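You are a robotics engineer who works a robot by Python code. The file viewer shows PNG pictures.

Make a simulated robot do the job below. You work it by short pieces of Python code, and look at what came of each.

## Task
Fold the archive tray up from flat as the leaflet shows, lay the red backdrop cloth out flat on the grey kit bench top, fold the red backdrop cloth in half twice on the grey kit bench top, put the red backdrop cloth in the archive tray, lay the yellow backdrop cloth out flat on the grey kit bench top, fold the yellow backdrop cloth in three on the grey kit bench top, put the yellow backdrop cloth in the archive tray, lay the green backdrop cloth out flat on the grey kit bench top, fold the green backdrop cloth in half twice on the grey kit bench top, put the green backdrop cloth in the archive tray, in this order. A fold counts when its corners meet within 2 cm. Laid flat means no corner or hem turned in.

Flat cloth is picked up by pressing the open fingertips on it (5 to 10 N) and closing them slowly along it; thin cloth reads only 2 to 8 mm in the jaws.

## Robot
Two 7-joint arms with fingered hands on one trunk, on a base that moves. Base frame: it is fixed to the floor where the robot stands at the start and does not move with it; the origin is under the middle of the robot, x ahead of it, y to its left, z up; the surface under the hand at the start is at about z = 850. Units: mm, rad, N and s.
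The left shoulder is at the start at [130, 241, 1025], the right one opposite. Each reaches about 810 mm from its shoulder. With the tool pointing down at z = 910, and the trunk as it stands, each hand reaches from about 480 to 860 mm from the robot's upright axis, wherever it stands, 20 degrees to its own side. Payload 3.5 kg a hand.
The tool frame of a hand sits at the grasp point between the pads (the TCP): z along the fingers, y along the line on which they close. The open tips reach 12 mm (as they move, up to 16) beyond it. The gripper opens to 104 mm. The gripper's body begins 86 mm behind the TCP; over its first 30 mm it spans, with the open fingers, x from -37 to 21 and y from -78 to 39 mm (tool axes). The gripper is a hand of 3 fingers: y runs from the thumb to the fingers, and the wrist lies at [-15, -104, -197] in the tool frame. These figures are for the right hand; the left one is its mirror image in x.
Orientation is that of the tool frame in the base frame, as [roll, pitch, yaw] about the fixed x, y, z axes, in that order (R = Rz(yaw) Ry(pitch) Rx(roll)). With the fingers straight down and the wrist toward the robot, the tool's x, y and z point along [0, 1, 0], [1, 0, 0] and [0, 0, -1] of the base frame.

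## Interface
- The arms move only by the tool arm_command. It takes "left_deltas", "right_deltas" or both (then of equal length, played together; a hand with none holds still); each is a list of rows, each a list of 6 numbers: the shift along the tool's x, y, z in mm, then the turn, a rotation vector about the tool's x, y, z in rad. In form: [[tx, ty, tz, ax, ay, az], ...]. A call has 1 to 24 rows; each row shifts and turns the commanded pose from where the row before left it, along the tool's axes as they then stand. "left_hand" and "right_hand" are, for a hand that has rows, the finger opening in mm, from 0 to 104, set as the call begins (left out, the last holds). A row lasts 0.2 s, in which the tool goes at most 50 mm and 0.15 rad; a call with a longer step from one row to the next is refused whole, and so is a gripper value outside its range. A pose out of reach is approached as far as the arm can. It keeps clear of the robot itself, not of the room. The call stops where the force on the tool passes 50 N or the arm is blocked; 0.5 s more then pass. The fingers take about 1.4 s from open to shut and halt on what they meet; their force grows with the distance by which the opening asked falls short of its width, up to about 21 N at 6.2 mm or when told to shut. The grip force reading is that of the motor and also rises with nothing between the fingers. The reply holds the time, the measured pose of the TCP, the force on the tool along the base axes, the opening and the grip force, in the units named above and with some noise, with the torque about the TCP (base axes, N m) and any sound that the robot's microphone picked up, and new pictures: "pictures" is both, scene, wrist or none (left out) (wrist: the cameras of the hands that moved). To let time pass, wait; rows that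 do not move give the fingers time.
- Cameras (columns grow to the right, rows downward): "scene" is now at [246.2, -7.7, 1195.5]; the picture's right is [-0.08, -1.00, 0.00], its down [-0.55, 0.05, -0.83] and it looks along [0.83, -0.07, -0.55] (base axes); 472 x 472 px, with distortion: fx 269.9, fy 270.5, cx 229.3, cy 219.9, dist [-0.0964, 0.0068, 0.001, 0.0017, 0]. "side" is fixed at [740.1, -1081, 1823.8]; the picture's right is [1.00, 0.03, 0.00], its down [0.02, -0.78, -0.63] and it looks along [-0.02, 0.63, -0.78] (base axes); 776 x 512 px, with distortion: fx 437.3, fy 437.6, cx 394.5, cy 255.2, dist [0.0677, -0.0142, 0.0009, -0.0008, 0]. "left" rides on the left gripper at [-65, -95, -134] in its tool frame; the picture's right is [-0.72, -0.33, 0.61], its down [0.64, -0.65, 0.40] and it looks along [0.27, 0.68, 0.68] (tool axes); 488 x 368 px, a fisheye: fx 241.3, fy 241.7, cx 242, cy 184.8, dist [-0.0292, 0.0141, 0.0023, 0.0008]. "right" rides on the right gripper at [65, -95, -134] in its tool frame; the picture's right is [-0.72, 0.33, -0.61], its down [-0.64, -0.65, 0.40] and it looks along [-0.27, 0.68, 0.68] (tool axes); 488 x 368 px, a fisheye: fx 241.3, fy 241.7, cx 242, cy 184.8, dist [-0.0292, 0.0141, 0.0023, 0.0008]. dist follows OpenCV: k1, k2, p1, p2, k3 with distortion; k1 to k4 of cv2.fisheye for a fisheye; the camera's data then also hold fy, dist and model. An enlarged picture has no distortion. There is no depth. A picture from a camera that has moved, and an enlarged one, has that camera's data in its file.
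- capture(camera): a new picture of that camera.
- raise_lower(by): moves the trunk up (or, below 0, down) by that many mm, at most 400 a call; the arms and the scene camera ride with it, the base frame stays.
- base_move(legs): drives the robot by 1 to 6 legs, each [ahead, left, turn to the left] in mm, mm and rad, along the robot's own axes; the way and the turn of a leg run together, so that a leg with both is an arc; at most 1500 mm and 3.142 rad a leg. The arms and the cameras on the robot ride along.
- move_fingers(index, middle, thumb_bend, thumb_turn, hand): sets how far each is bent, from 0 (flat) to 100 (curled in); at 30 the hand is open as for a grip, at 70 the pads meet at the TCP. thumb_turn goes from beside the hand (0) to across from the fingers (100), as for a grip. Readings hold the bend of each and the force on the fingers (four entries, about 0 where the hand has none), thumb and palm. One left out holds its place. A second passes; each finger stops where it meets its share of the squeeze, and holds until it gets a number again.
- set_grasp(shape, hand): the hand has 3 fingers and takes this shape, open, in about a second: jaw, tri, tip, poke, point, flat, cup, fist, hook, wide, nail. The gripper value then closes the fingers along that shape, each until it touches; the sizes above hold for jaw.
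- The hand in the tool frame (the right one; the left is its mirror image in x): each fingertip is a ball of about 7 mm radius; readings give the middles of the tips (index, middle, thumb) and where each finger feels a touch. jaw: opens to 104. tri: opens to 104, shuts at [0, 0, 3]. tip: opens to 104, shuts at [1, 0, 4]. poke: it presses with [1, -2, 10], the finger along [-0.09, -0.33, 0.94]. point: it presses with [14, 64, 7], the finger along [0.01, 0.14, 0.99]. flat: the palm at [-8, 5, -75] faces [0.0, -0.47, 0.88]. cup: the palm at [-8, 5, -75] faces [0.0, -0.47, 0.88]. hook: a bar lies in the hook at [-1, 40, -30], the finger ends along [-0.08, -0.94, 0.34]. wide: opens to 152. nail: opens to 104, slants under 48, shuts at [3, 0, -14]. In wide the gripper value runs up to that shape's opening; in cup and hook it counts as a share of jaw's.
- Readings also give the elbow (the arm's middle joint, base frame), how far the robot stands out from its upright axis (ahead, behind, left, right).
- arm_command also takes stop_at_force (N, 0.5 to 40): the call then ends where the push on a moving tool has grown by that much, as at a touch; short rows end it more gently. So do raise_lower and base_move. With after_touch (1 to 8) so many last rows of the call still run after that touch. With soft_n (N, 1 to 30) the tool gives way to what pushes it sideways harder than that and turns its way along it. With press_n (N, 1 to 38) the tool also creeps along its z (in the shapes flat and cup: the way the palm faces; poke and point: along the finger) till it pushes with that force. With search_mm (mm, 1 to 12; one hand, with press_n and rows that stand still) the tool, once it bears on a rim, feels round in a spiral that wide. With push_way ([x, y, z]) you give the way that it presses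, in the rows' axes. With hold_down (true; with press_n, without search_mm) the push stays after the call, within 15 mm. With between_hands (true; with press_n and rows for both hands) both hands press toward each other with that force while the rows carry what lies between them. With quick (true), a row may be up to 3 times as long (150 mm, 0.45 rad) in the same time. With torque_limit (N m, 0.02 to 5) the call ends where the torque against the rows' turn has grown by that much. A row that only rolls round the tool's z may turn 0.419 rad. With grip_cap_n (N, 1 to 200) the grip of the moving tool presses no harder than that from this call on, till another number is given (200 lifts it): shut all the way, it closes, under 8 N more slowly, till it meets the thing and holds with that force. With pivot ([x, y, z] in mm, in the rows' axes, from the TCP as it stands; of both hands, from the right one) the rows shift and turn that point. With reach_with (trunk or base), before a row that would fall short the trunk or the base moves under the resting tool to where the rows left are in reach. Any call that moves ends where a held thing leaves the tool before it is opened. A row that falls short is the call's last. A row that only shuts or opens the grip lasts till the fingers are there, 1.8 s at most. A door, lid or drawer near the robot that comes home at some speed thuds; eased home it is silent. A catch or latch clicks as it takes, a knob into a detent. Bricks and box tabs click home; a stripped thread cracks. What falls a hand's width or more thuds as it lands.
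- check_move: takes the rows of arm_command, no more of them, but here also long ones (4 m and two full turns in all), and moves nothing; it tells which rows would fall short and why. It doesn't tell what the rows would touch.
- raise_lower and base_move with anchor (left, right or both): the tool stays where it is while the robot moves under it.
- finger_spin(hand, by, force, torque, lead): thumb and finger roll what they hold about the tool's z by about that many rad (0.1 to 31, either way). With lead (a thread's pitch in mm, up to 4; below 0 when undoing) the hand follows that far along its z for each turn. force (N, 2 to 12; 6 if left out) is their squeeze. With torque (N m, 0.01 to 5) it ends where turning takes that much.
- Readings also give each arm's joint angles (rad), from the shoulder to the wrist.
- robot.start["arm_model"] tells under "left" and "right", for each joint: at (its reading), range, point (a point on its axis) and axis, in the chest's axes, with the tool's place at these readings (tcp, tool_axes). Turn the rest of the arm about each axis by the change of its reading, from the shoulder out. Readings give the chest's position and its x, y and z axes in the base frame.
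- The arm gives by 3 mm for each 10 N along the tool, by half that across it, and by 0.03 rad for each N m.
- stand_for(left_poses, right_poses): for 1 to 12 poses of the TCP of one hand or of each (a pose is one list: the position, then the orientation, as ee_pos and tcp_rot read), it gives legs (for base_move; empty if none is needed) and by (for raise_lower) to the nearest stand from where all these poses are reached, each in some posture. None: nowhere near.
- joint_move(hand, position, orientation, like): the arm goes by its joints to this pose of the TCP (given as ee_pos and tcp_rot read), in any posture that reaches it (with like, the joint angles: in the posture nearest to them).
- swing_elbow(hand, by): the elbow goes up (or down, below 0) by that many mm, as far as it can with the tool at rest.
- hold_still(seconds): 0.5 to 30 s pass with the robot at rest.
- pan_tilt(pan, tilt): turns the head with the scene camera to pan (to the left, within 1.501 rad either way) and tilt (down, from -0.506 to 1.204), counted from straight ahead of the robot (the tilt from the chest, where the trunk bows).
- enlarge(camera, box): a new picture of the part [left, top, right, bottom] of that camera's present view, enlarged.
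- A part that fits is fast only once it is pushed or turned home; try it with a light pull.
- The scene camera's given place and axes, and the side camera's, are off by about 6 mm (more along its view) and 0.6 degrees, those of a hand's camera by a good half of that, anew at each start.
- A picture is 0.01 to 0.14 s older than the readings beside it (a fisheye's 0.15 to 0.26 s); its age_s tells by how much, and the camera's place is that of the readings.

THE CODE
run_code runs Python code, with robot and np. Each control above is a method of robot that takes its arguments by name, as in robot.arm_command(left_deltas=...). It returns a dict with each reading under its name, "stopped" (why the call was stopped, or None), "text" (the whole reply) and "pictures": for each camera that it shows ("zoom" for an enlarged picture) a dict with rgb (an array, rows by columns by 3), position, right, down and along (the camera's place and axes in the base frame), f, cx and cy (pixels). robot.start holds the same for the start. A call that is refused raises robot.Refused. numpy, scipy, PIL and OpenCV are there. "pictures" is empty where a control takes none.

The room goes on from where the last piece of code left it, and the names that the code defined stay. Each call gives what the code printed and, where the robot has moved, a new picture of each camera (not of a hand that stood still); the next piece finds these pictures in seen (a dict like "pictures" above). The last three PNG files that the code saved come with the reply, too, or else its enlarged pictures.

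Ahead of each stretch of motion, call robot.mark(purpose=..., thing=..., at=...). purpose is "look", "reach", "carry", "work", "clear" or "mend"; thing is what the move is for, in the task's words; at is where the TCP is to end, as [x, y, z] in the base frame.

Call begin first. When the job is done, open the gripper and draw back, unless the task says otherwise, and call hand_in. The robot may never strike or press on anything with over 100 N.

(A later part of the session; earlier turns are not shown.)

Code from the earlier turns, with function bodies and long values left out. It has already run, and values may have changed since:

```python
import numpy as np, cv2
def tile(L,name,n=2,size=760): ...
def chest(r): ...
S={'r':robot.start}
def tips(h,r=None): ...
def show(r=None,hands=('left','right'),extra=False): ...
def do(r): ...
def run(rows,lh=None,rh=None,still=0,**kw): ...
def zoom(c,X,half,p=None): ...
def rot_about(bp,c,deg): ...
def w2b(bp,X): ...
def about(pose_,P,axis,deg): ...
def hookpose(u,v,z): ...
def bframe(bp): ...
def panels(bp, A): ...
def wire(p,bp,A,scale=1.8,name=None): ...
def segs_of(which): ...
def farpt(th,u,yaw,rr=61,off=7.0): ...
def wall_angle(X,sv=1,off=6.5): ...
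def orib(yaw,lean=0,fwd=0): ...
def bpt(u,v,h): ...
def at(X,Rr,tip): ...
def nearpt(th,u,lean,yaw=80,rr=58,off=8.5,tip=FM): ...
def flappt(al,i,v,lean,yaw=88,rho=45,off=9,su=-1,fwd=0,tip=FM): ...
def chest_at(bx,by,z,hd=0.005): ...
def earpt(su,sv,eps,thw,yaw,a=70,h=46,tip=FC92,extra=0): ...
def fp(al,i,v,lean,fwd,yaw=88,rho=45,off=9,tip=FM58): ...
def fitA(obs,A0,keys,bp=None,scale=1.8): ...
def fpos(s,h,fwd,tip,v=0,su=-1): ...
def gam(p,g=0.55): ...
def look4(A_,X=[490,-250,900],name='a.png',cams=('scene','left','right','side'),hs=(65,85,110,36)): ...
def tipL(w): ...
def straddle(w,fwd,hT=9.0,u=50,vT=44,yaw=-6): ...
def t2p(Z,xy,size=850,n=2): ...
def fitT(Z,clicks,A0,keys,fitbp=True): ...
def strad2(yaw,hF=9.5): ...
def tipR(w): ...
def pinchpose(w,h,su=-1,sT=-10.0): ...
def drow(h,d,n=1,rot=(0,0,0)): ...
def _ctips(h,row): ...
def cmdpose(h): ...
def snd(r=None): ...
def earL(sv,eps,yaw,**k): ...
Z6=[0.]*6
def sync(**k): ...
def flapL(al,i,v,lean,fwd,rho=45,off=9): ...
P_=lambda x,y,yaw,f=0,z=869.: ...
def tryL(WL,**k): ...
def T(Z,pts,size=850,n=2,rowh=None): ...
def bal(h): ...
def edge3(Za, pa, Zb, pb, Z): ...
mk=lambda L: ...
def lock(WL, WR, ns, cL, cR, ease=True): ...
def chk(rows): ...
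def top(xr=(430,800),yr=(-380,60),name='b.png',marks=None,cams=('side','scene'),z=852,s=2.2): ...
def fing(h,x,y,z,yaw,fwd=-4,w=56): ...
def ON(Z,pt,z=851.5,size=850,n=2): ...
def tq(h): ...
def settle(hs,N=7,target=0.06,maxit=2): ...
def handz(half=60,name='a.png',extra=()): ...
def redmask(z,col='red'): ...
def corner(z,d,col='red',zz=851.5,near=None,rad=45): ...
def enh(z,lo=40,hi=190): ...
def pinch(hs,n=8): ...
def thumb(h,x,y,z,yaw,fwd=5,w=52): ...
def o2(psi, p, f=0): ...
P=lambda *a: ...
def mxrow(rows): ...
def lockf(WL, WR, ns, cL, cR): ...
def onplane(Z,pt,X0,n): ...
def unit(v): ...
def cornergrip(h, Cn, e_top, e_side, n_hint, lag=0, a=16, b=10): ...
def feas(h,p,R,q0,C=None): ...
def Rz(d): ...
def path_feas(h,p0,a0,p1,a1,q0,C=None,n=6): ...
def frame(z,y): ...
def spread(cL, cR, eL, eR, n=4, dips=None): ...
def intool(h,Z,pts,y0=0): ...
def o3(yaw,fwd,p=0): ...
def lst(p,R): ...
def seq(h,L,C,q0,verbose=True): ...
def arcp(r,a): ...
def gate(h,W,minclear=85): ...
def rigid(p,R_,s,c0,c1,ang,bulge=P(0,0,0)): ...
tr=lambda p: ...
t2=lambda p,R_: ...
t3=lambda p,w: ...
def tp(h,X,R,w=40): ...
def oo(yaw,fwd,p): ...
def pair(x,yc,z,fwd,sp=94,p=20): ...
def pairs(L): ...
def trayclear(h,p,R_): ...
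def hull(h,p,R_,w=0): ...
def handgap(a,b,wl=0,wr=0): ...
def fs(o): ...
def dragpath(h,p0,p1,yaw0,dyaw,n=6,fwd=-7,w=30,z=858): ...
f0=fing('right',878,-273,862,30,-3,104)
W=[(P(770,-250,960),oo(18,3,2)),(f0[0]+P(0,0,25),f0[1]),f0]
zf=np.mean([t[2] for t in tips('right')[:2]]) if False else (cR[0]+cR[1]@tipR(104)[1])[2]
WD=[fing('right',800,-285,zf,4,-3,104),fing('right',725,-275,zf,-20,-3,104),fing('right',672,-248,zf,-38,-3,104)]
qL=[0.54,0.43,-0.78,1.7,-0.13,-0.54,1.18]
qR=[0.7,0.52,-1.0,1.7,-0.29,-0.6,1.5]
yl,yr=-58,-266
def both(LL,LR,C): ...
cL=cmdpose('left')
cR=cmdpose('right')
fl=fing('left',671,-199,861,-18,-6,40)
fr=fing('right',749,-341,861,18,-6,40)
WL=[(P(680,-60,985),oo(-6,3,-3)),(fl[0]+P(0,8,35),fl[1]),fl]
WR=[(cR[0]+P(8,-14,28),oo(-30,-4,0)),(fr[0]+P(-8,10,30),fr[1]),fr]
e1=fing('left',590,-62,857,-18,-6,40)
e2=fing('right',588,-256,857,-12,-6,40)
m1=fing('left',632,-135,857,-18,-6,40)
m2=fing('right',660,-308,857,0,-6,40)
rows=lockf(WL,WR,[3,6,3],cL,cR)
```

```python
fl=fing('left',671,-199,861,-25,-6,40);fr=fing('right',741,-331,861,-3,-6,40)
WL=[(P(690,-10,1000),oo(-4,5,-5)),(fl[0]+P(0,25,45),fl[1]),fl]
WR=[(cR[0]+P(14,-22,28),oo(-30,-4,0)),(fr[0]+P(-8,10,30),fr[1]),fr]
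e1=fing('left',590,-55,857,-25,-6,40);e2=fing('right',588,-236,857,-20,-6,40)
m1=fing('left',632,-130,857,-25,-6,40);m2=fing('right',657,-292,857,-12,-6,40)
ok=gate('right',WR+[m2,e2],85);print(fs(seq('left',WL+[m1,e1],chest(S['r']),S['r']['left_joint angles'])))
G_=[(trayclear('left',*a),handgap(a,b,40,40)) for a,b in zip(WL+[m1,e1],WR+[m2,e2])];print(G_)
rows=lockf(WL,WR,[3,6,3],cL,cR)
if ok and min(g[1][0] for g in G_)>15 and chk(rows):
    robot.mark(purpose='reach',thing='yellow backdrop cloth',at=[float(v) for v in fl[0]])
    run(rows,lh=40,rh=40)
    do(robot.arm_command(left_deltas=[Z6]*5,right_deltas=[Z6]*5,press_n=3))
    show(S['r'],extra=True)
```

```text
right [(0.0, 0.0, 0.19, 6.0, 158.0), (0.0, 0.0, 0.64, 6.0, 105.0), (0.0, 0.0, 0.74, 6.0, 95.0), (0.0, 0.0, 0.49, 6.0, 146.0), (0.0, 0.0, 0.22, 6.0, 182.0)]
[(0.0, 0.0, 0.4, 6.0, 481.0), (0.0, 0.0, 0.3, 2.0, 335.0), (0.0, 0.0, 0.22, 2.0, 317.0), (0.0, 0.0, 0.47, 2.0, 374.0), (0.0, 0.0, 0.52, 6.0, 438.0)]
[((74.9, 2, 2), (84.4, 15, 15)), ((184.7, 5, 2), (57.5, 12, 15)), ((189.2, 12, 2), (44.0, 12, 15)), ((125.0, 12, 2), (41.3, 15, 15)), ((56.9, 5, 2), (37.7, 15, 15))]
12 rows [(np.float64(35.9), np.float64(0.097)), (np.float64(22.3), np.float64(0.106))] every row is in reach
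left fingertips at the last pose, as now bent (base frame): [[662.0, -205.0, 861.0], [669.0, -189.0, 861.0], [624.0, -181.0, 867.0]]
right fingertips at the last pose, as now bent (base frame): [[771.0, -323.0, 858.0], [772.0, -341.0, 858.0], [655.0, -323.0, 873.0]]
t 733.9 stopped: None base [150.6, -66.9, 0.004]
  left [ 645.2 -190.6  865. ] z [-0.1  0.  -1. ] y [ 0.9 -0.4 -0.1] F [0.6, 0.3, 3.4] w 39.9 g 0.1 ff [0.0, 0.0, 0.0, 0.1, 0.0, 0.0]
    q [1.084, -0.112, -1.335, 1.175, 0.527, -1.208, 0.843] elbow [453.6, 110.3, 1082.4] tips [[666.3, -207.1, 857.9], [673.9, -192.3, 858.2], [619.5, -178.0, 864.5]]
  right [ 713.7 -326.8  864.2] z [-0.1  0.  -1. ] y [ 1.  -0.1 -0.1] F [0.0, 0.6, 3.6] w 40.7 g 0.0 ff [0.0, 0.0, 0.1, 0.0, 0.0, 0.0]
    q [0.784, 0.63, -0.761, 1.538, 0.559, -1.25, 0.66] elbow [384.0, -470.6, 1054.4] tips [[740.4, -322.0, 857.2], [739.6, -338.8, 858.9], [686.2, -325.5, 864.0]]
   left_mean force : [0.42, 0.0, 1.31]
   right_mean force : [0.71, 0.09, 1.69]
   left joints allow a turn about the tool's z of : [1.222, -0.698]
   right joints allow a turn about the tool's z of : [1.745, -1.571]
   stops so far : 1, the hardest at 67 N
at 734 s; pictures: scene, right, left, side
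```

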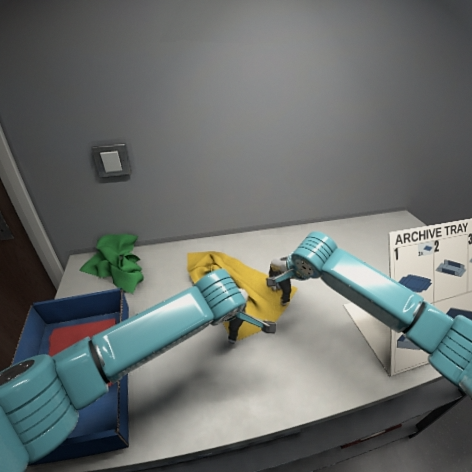

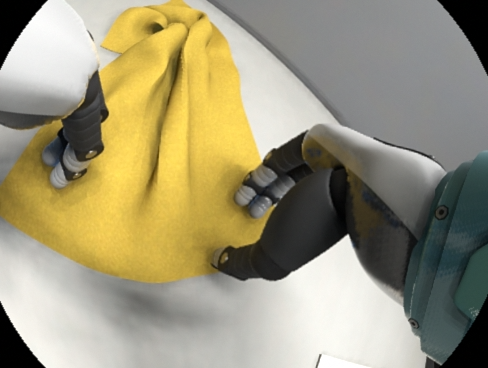

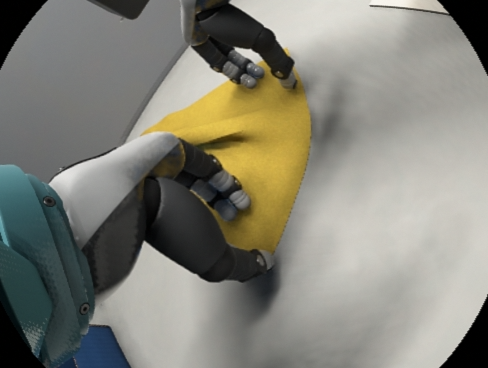

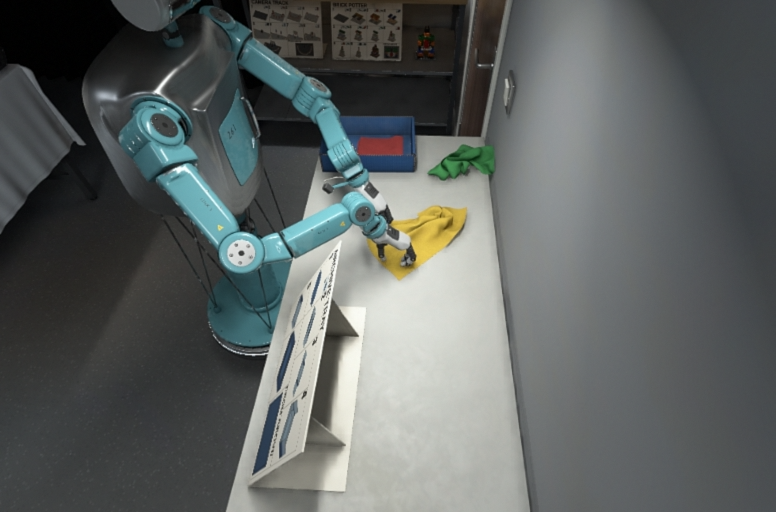

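```python
cL=cmdpose('left');cR=cmdpose('right')
zl=(cL[0]+cL[1]@tipL(40)[1])[2];zr=(cR[0]+cR[1]@tipR(40)[1])[2];print(zl,zr)
WL=[fing('left',634,-122,zl,-25,-6,40),fing('left',590,-40,zl,-25,-6,40)]
WR=[fing('right',660,-283,zr,-12,-6,40),fing('right',588,-218,zr,-20,-6,40)]
rows=lockf(WL,WR,[7,7],cL,cR)
if chk(rows) and gate('right',WR):
    robot.mark(purpose='carry',thing='yellow backdrop cloth',at=[424,-60,865])
    run(rows,press_n=3)
    show(S['r'])
    ZZ=top((500,980),(-380,50),s=1.8)
```

```text
857.3005634211709 856.3732520167559
14 rows [(np.float64(13.8), np.float64(0.0)), (np.float64(14.5), np.float64(0.023))] every row is in reach
left fingertips at the last pose, as now bent (base frame): [[586.0, -48.0, 857.0], [594.0, -33.0, 857.0], [540.0, -19.0, 863.0]]
right fingertips at the last pose, as now bent (base frame): [[591.0, -209.0, 856.0], [586.0, -225.0, 857.0], [538.0, -196.0, 863.0]]
right [(0.0, 0.0, 0.49, 6.0, 147.0), (0.0, 0.0, 0.2, 6.0, 180.0)]
t 737.3 stopped: None base [150.6, -66.9, 0.004]
  left [564.4 -31.7 865. ] z [-0.1  0.  -1. ] y [ 0.9 -0.4 -0.1] F [0.8, -0.5, 2.3] w 40.3 g 0.1 ff [0.1, 0.1, 0.0, 0.1, 0.0, 0.0]
  right [ 565.6 -205.9  866.1] z [-0.1  0.  -1. ] y [ 0.9 -0.3 -0.1] F [0.3, 0.7, 1.8] w 39.4 g 0.1 ff [0.0, 0.0, 0.1, 0.0, 0.1, 0.1]
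   left joints allow a turn about the tool's z of : [3.491, -0.873]
   right joints allow a turn about the tool's z of : [0.349, -4.363]
   stops so far : 1, the hardest at 67 N
at 737 s; pictures: scene, right, left, side, b.png
```

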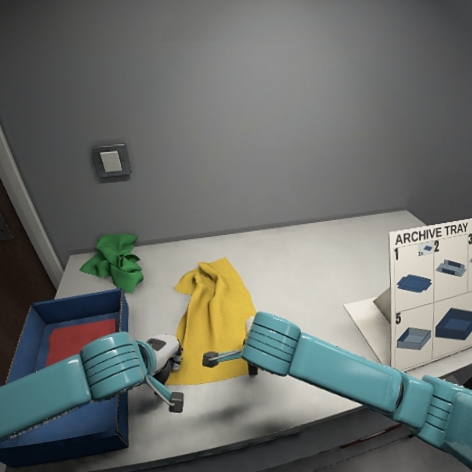

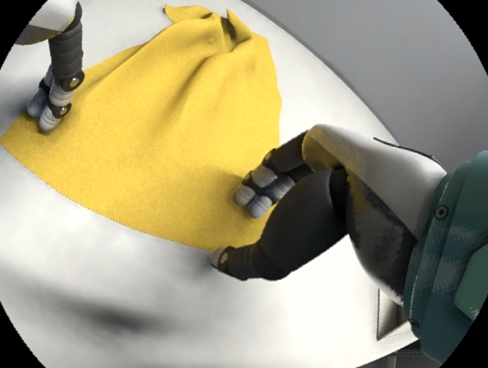

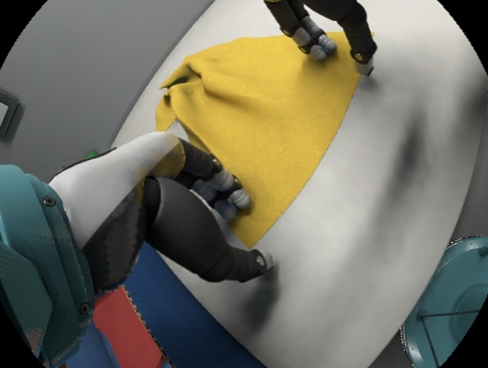

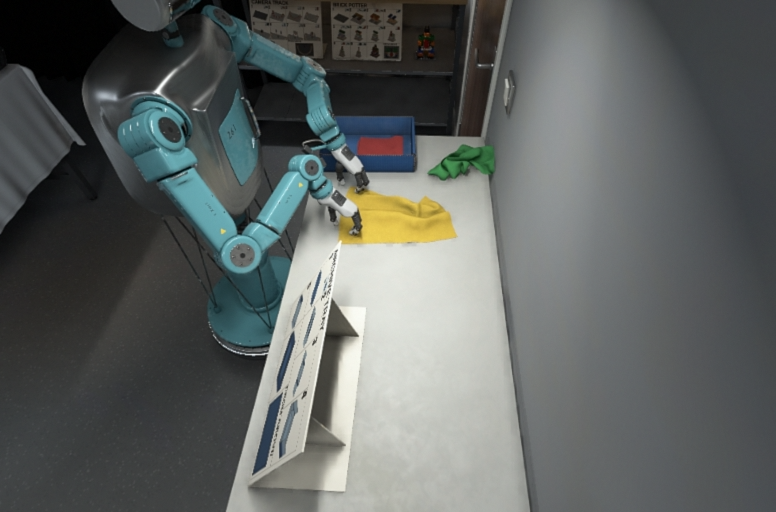

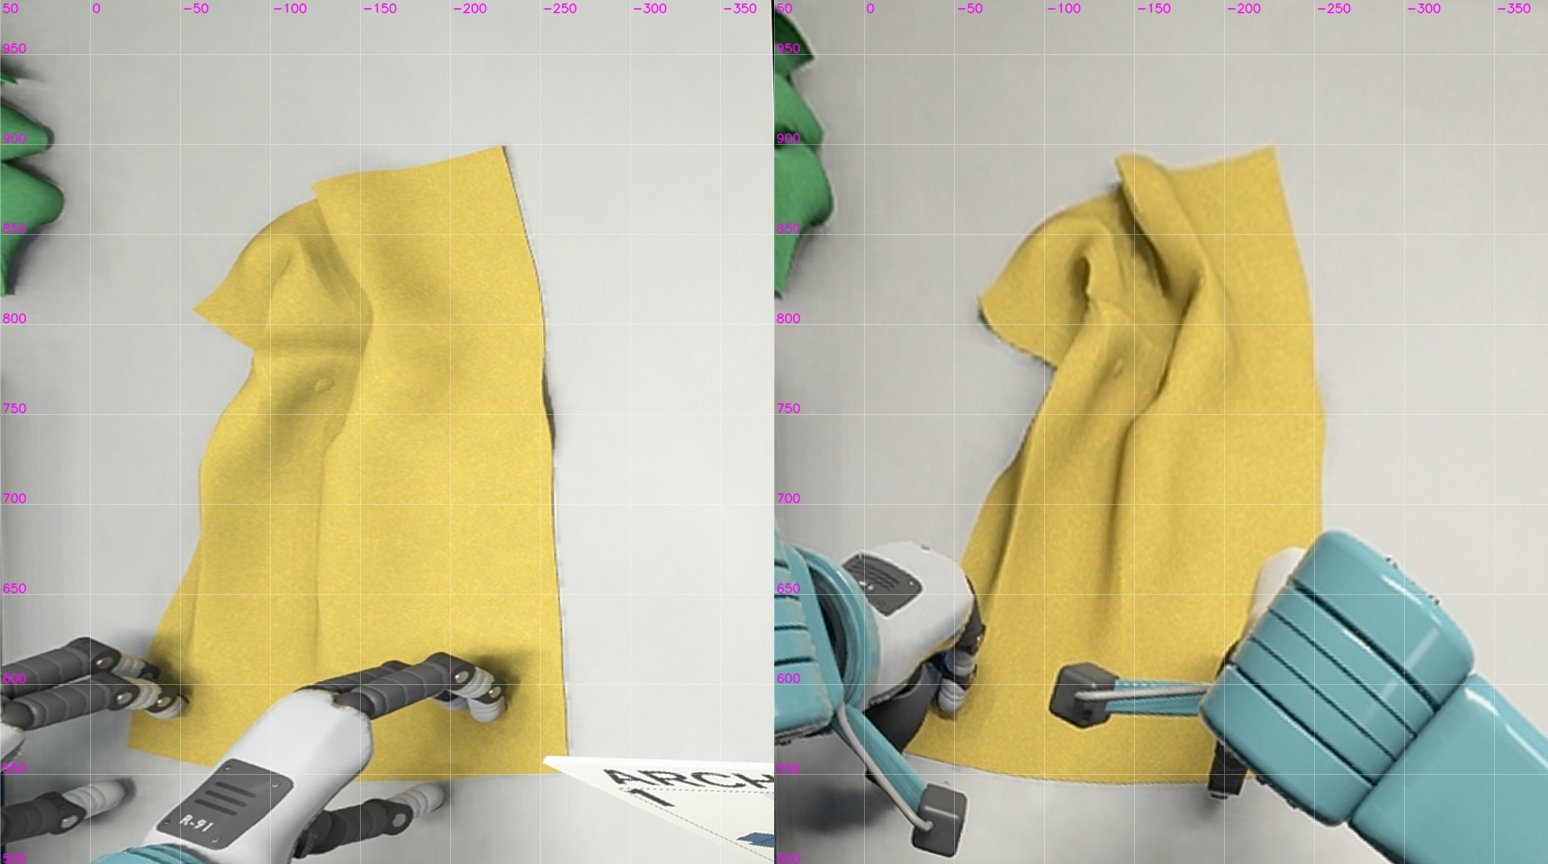

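```python
do(robot.arm_command(left_deltas=[Z6]*2,right_deltas=[Z6]*2,press_n=4,hold_down=True))
do(robot.base_move(legs=[[-128,-33,0]]))
show(S['r'],extra=True)
ZZ=top((380,860),(-400,30),s=1.8)
```

```text
t 740.1 stopped: None base [24.3, -99.0, 0.003]
  left [438.5 -64.9 866. ] z [-0.1  0.  -1. ] y [ 0.9 -0.4 -0.1] F [-0.5, -0.9, 4.6] w 39.6 g 0.0 ff [0.0, 0.0, 0.1, 0.0, 0.1, 0.1]
    q [0.911, 0.469, -1.306, 1.963, 0.475, -1.37, 0.934] elbow [286.3, 250.5, 1051.8] tips [[458.6, -81.2, 860.1], [467.6, -67.3, 859.7], [412.8, -52.3, 865.5]]
  right [ 437.8 -239.1  864.6] z [-0.1  0.  -1. ] y [ 0.9 -0.3 -0.1] F [-1.2, -0.1, 3.3] w 40.6 g 0.1 ff [0.3, 0.1, 0.1, 0.0, 0.0, 0.0]
    q [0.531, 0.457, -0.895, 2.082, 0.108, -1.806, 1.267] elbow [216.4, -452.4, 995.5] tips [[464.2, -242.0, 857.9], [458.9, -259.2, 858.0], [411.8, -229.9, 864.3]]
   stops so far : 1, the hardest at 67 N
at 740 s; pictures: scene, right, left, side, b.png
```

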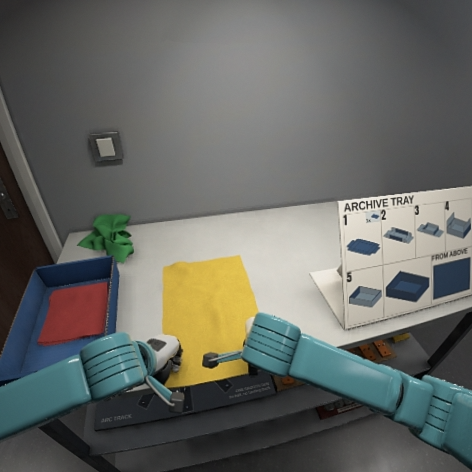

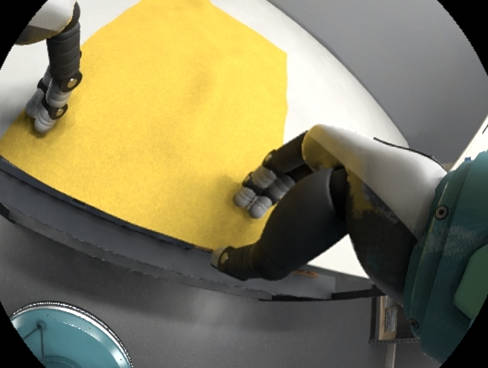

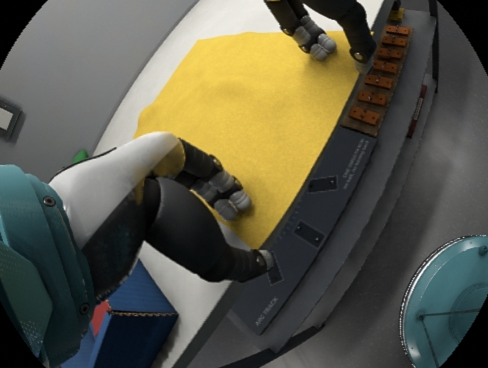

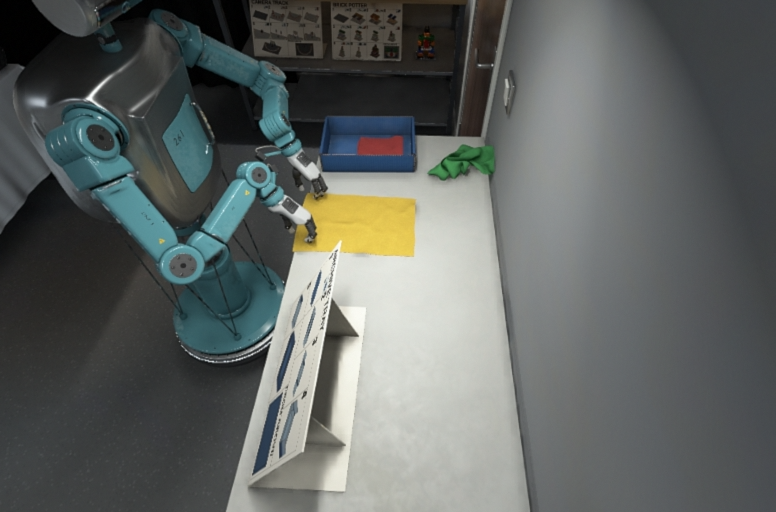

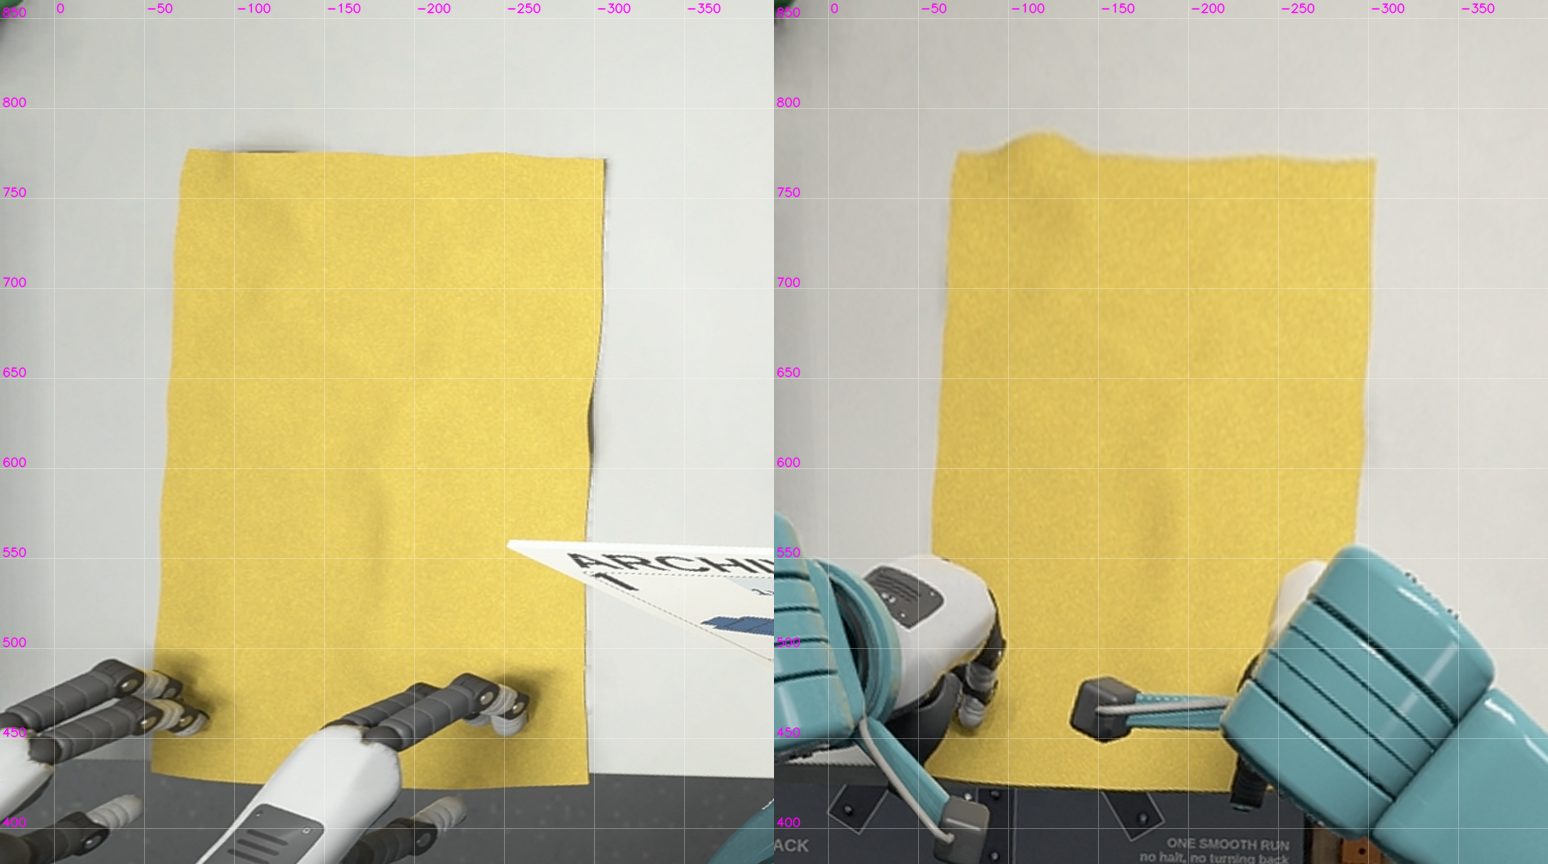

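```python
C=chest(S['r']);qL=S['r']['left_joint angles'];qR=S['r']['right_joint angles']
def midtip(h,X,R_,w): return at(X,R_,P(11 if h=='left' else -11,w/2+7.2,4))
for yaw,p_ in ((-25,0),(-20,-15),(-10,-25),(-20,-25)):
    print('L',yaw,p_,fs(seq('left',[midtip('left',[750,-92,858],oo(yaw,-3,p_),104),midtip('left',[764,-86,858],oo(yaw,-3,p_),104)],C,qL)))
for yaw,p_ in ((-10,0),(0,0),(0,10)):
    print('R',yaw,p_,fs(seq('right',[midtip('right',[745,-280,858],oo(yaw,-3,p_),104),midtip('right',[759,-281,858],oo(yaw,-3,p_),104)],C,qR)))
Zy=[zoom('side',P(740,-150,855),24),zoom('scene',P(760,-150,855),35),zoom('left',P(740,-150,855),50),zoom('right',P(740,-150,855),50)]
tile([gam(z,1.1) for z in Zy],'a.png',2,850)
```

```text
L -25 0 [(2.0, 0.01, 0.2, 4.0, 438.0), (9.0, 0.04, 0.16, 4.0, 447.0)]
L -20 -15 [(4.0, 0.02, 0.18, 4.0, 439.0), (11.0, 0.05, 0.16, 4.0, 448.0)]
L -10 -25 [(1.0, 0.0, 0.31, 2.0, 431.0), (7.0, 0.03, 0.16, 4.0, 440.0)]
L -20 -25 [(9.0, 0.04, 0.17, 4.0, 438.0), (16.0, 0.07, 0.16, 4.0, 447.0)]
R -10 0 [(0.0, 0.0, 0.56, 2.0, 192.0), (0.0, 0.0, 0.51, 2.0, 193.0)]
R 0 0 [(0.0, 0.0, 0.62, 2.0, 171.0), (0.0, 0.0, 0.58, 2.0, 171.0)]
R 0 10 [(0.0, 0.0, 0.66, 2.0, 144.0), (0.0, 0.0, 0.62, 2.0, 143.0)]
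at 740 s; pictures: a.png
```

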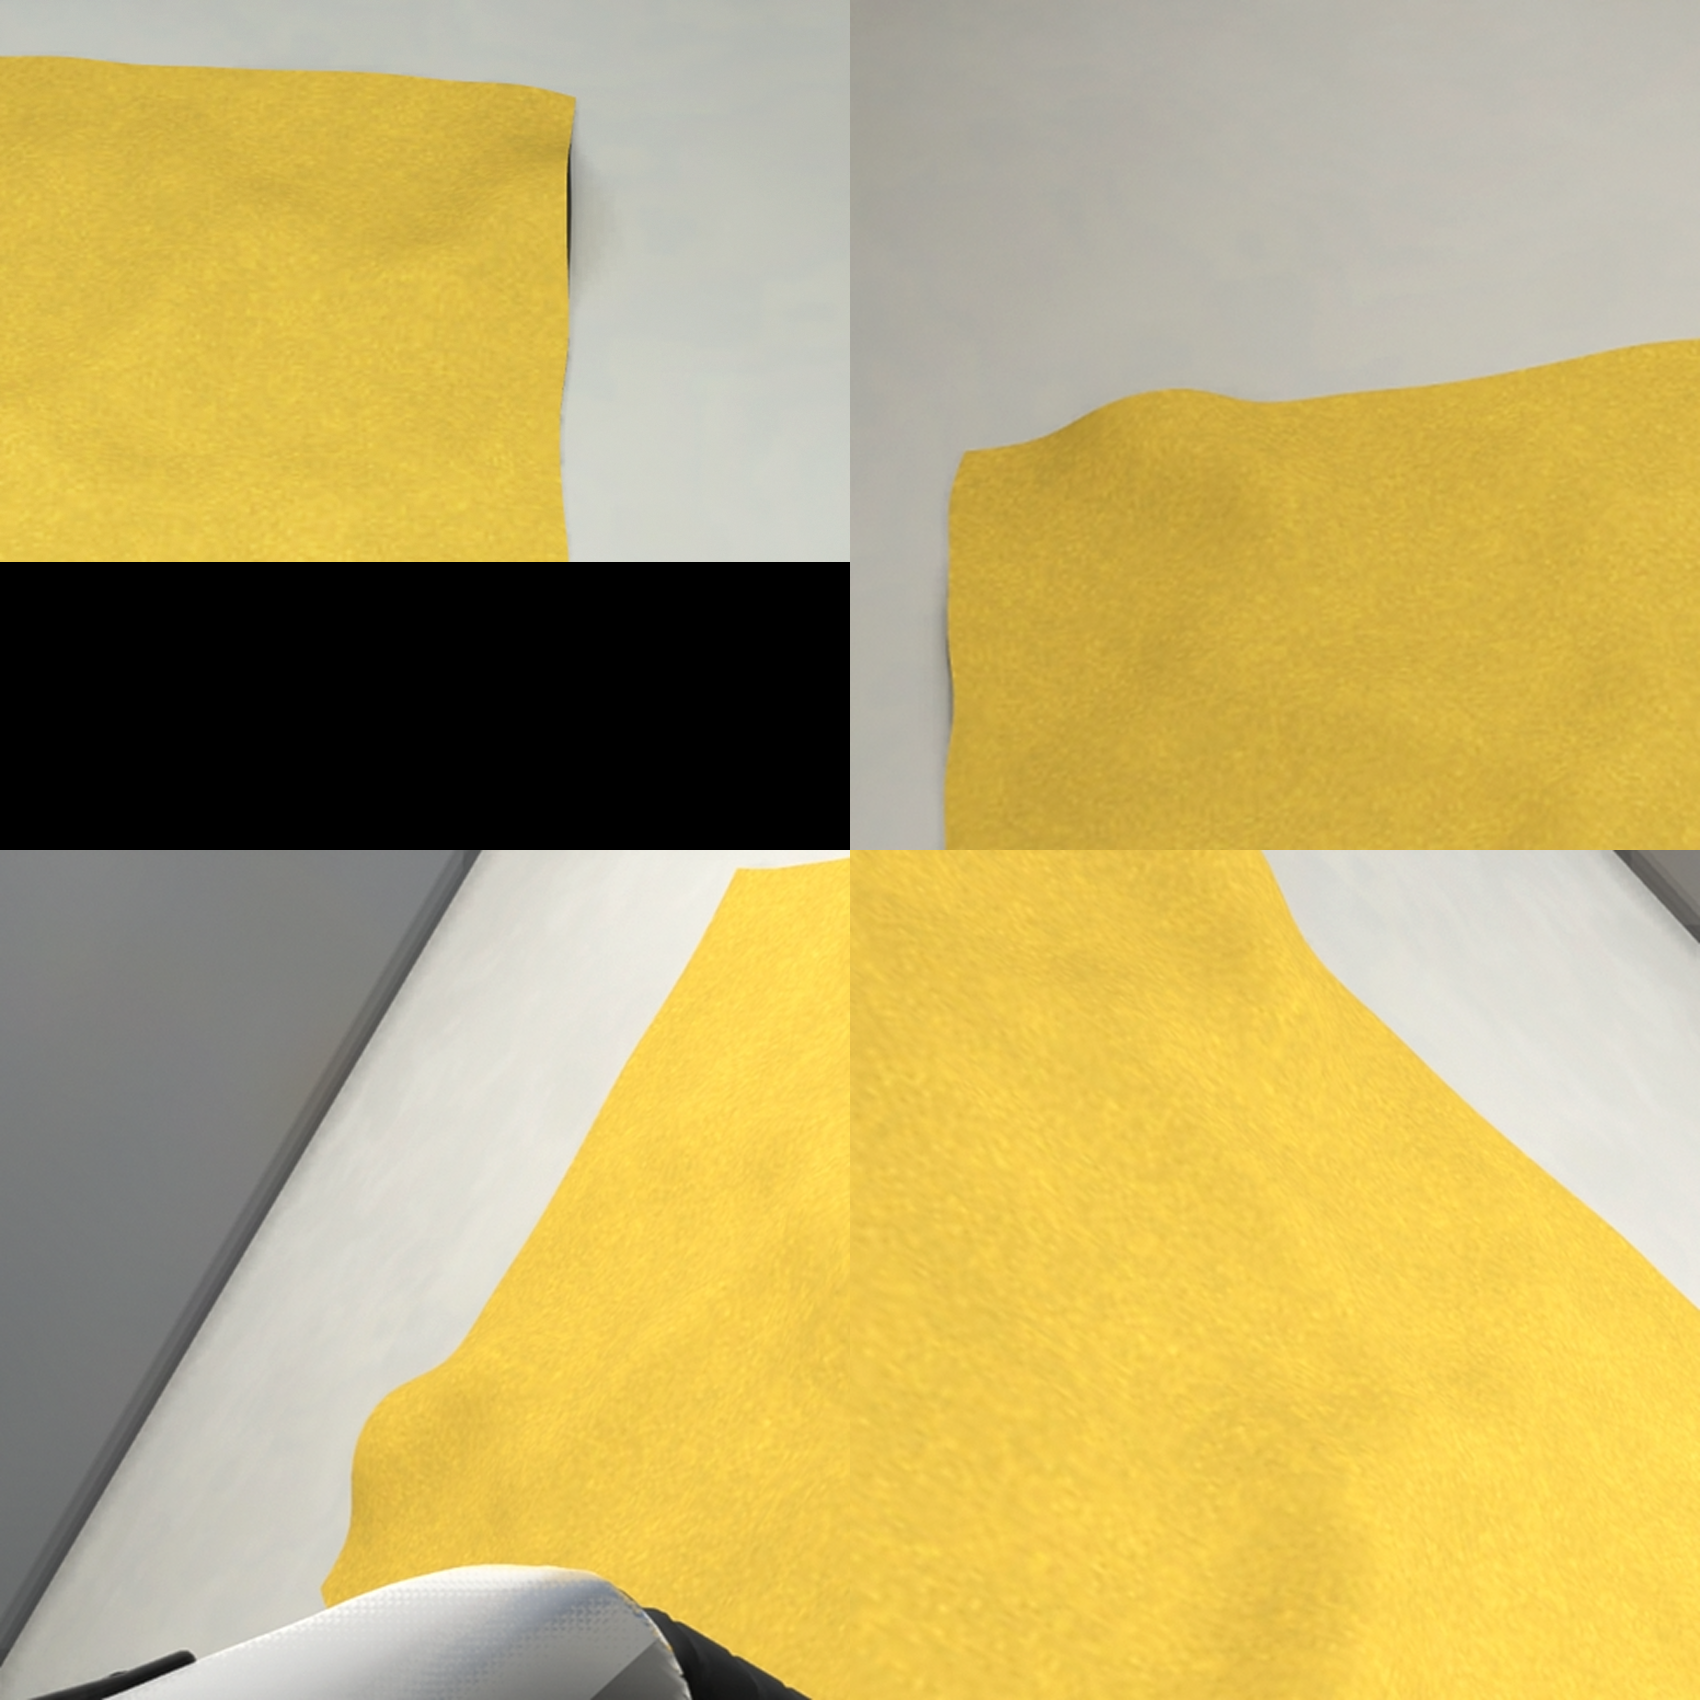

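```python
cL=cmdpose('left');cR=cmdpose('right')
fl=fing('left',732,-88,861,-18,-3,104);fr=fing('right',745,-282,861,-8,-3,104)
WL=[(cL[0]+P(22,0,22),cL[1]),(P(580,-66,910),oo(-20,-3,0)),(fl[0]+P(-6,0,16),fl[1]),fl]
WR=[(cR[0]+P(22,0,22),cR[1]),(P(580,-255,910),oo(-12,-3,0)),(fr[0]+P(-6,0,16),fr[1]),fr]
eL=fing('left',747,-82,857,-18,-3,104)
ok=gate('right',WR);o=seq('left',WL+[eL],chest(S['r']),S['r']['left_joint angles']);print(fs(o))
print([(trayclear('left',*a),handgap(a,b,104,104)) for a,b in zip(WL,WR)])
rows=lockf(WL,WR,[2,4,4,2],cL,cR)
if ok and o[-1][0]<2 and chk(rows):
    robot.mark(purpose='work',thing='yellow backdrop cloth',at=[float(v) for v in eL[0]])
    run({h:v[:2] for h,v in rows.items()})
    run({h:v[2:] for h,v in rows.items()},lh=104,rh=104)
    do(robot.arm_command(left_deltas=[Z6]*5,right_deltas=[Z6]*5,press_n=3))
    show(S['r'],extra=True)
    do(robot.arm_command(left_deltas=[Z6]+drow('left',[15,6,0],4),right_deltas=[Z6]+drow('right',[15,-1,0],4),press_n=3))
    show(S['r'])
    ZZ=top((380,860),(-400,30),s=1.8)
```

```text
right [(0.0, 0.0, 0.17, 6.0, 237.0), (0.0, 0.0, 0.44, 6.0, 218.0), (0.0, 0.0, 0.63, 2.0, 180.0), (0.0, 0.0, 0.6, 2.0, 179.0)]
[(0.0, 0.0, 0.59, 4.0, 410.0), (0.0, 0.0, 0.71, 2.0, 416.0), (0.0, 0.0, 0.44, 2.0, 431.0), (0.0, 0.0, 0.39, 2.0, 434.0), (0.0, 0.0, 0.3, 2.0, 444.0)]
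[((89.2, 4, 2), (34.0, 15, 15)), ((90.4, 4, 2), (40.7, 15, 15)), ((90.5, 5, 2), (53.4, 15, 15)), ((86.6, 6, 2), (53.4, 15, 15))]
12 rows [(np.float64(34.8), np.float64(0.033)), (np.float64(35.5), np.float64(0.049))] every row is in reach
left fingertips at the last pose, as now bent (base frame): [[697.0, -86.0, 863.0], [704.0, -71.0, 862.0], [648.0, -63.0, 866.0]]
right fingertips at the last pose, as now bent (base frame): [[714.0, -269.0, 862.0], [713.0, -286.0, 862.0], [660.0, -267.0, 866.0]]
t 745.4 stopped: None base [24.1, -99.0, 0.003]
  left [675.6 -70.7 865.8] z [-0.  0. -1.] y [ 0.9 -0.3 -0.1] F [0.0, 0.0, 3.5] w 97.7 g 0.1 ff [0.1, 0.1, 0.1, 0.1, 0.0, 0.0]
    q [1.201, -0.009, -1.141, 0.681, 0.726, -0.894, 0.398] elbow [354.1, 114.5, 1113.9] tips [[727.2, -93.9, 860.6], [735.0, -77.7, 859.0], [618.3, -52.9, 866.3]]
  right [ 687.3 -271.6  864.3] z [-0.  0. -1.] y [ 1.  -0.1 -0. ] F [-0.5, -0.6, 3.3] w 97.0 g 0.1 ff [0.0, 0.0, 0.0, 0.0, 0.0, 0.1]
    q [1.033, 0.195, -0.791, 0.922, 0.346, -1.114, 0.679] elbow [332.4, -379.0, 1078.8] tips [[746.0, -274.3, 859.6], [743.6, -290.1, 857.3], [626.9, -263.3, 865.8]]
   left_mean force : [-0.22, 0.65, 1.95]
   right_mean force : [-0.19, 0.08, 1.41]
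   left joints allow a turn about the tool's z of : [0.349, -0.524]
   right joints allow a turn about the tool's z of : [0.698, -0.873]
   stops so far : 1, the hardest at 67 N
t 747.5 stopped: None base [24.1, -99.0, 0.005]
  left [689.1 -64.8 863.8] z [-0.  0. -1.] y [ 0.9 -0.3 -0.1] F [-1.3, 0.4, 3.1] w 98.2 g 0.2 ff [0.1, 0.0, 0.0, 0.1, 0.1, 0.0]
  right [ 702.1 -273.2  864.4] z [-0.  0. -1.] y [ 1.  -0.1 -0. ] F [-0.4, -0.5, 2.7] w 97.0 g 0.1 ff [0.1, 0.0, 0.1, 0.1, 0.1, 0.1]
   left joints allow a turn about the tool's z of : [0.175, -0.349]
   right joints allow a turn about the tool's z of : [0.524, -0.698]
   stops so far : 1, the hardest at 67 N
at 751 s; pictures: scene, right, left, side, b.png
```

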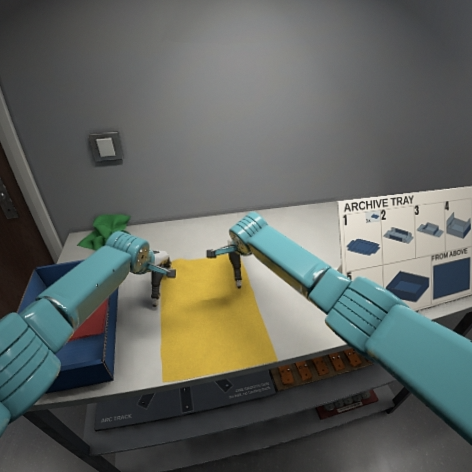

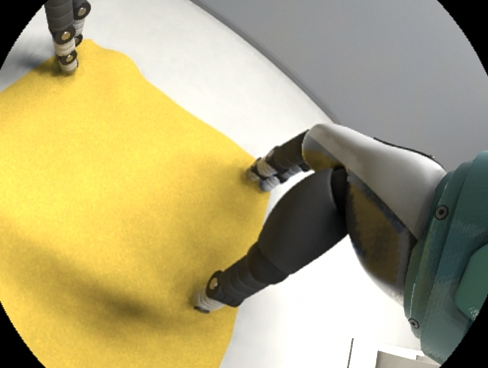

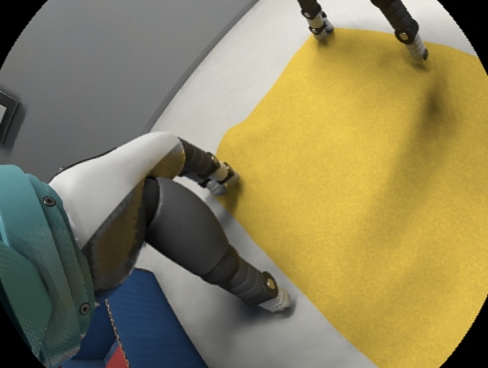

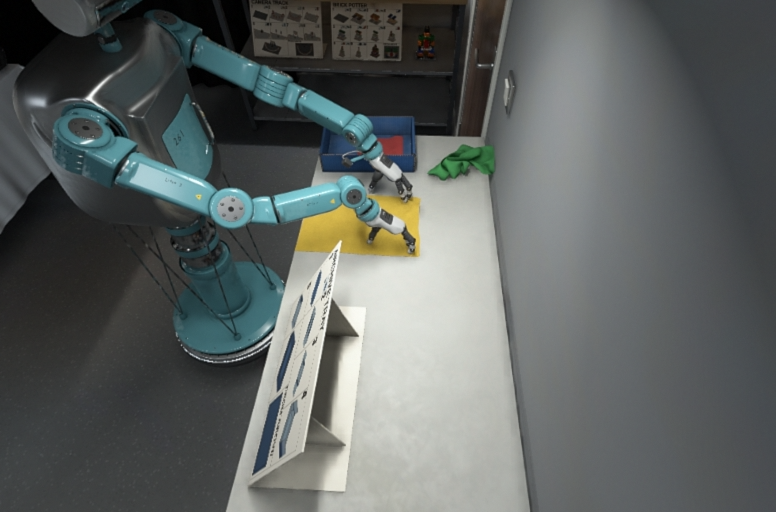

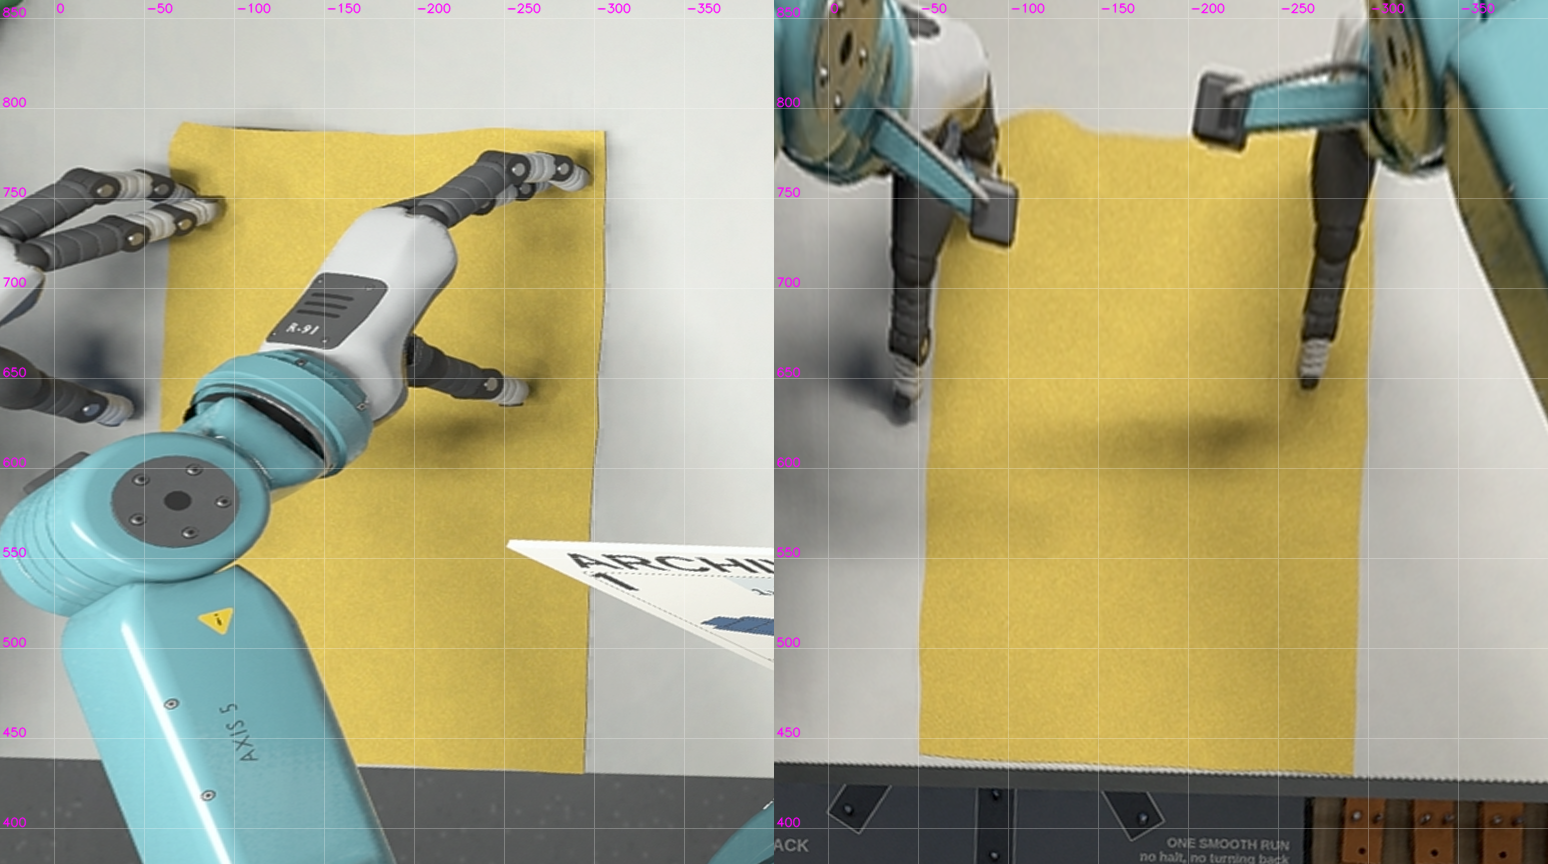

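```python
cL=cmdpose('left');cR=cmdpose('right')
fl=fing('left',489,-77,862,-22,-6,40);fr=fing('right',480,-268,862,12,-6,40)
WL=[(cL[0]+P(-8,0,22),cL[1]),(P(570,-60,915),oo(-20,-3,0)),(fl[0]+P(4,0,30),fl[1])]
WR=[(cR[0]+P(-8,0,22),cR[1]),(P(570,-270,915),oo(2,-3,0)),(fr[0]+P(4,0,30),fr[1])]
ok=gate('right',WR+[fr,(fr[0]-P(36,0,0),fr[1])])
rows=lockf(WL,WR,[2,4,4],cL,cR)
if ok and chk(rows):
    robot.mark(purpose='clear',thing='yellow backdrop cloth',at=[float(v) for v in WL[-1][0]])
    run(rows,lh=40,rh=40)
    do(robot.hold_still(seconds=1.0))
    show(S['r'])
    ZZ=top((380,860),(-400,30),s=1.8)
    Zy=[zoom('side',P(610,-175,851),60),zoom('scene',P(740,-175,855),60),zoom('left',P(600,-150,855),130),zoom('right',P(600,-190,855),130)]
    tile([gam(z,1.1) for z in Zy],'a.png',2,850)
```

```text
right [(0.0, 0.0, 0.59, 2.0, 180.0), (0.0, 0.0, 0.55, 6.0, 197.0), (0.0, 0.0, 0.38, 4.0, 204.0), (0.0, 0.0, 0.42, 4.0, 202.0), (0.0, 0.0, 0.3, 4.0, 208.0)]
10 rows [(np.float64(35.6), np.float64(0.021)), (np.float64(39.6), np.float64(0.057))] every row is in reach
left fingertips at the last pose, as now bent (base frame): [[517.0, -96.0, 890.0], [525.0, -81.0, 889.0], [411.0, -47.0, 904.0]]
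right fingertips at the last pose, as now bent (base frame): [[512.0, -253.0, 890.0], [517.0, -270.0, 889.0], [399.0, -283.0, 905.0]]
t 760.0 stopped: None base [24.1, -99.0, 0.003]
  left [465.7 -70.9 898.7] z [-0.1  0.  -1. ] y [ 0.9 -0.4 -0.1] F [1.0, -0.9, 0.0] w 40.8 g 0.0 ff [0.0, 0.0, 0.0, 0.0, 0.0, 0.1]
  right [ 456.6 -270.7  900.8] z [-0.1 -0.  -1. ] y [ 1.   0.2 -0.1] F [-0.5, 0.4, 0.1] w 40.1 g 0.0 ff [0.0, 0.1, 0.0, 0.0, 0.1, 0.0]
   left_mean force : [0.1, -0.04, 0.06]
   right_mean force : [-0.07, -0.07, 0.21]
   stops so far : 1, the hardest at 67 N
at 760 s; pictures: scene, right, left, side, b.png, a.png
```

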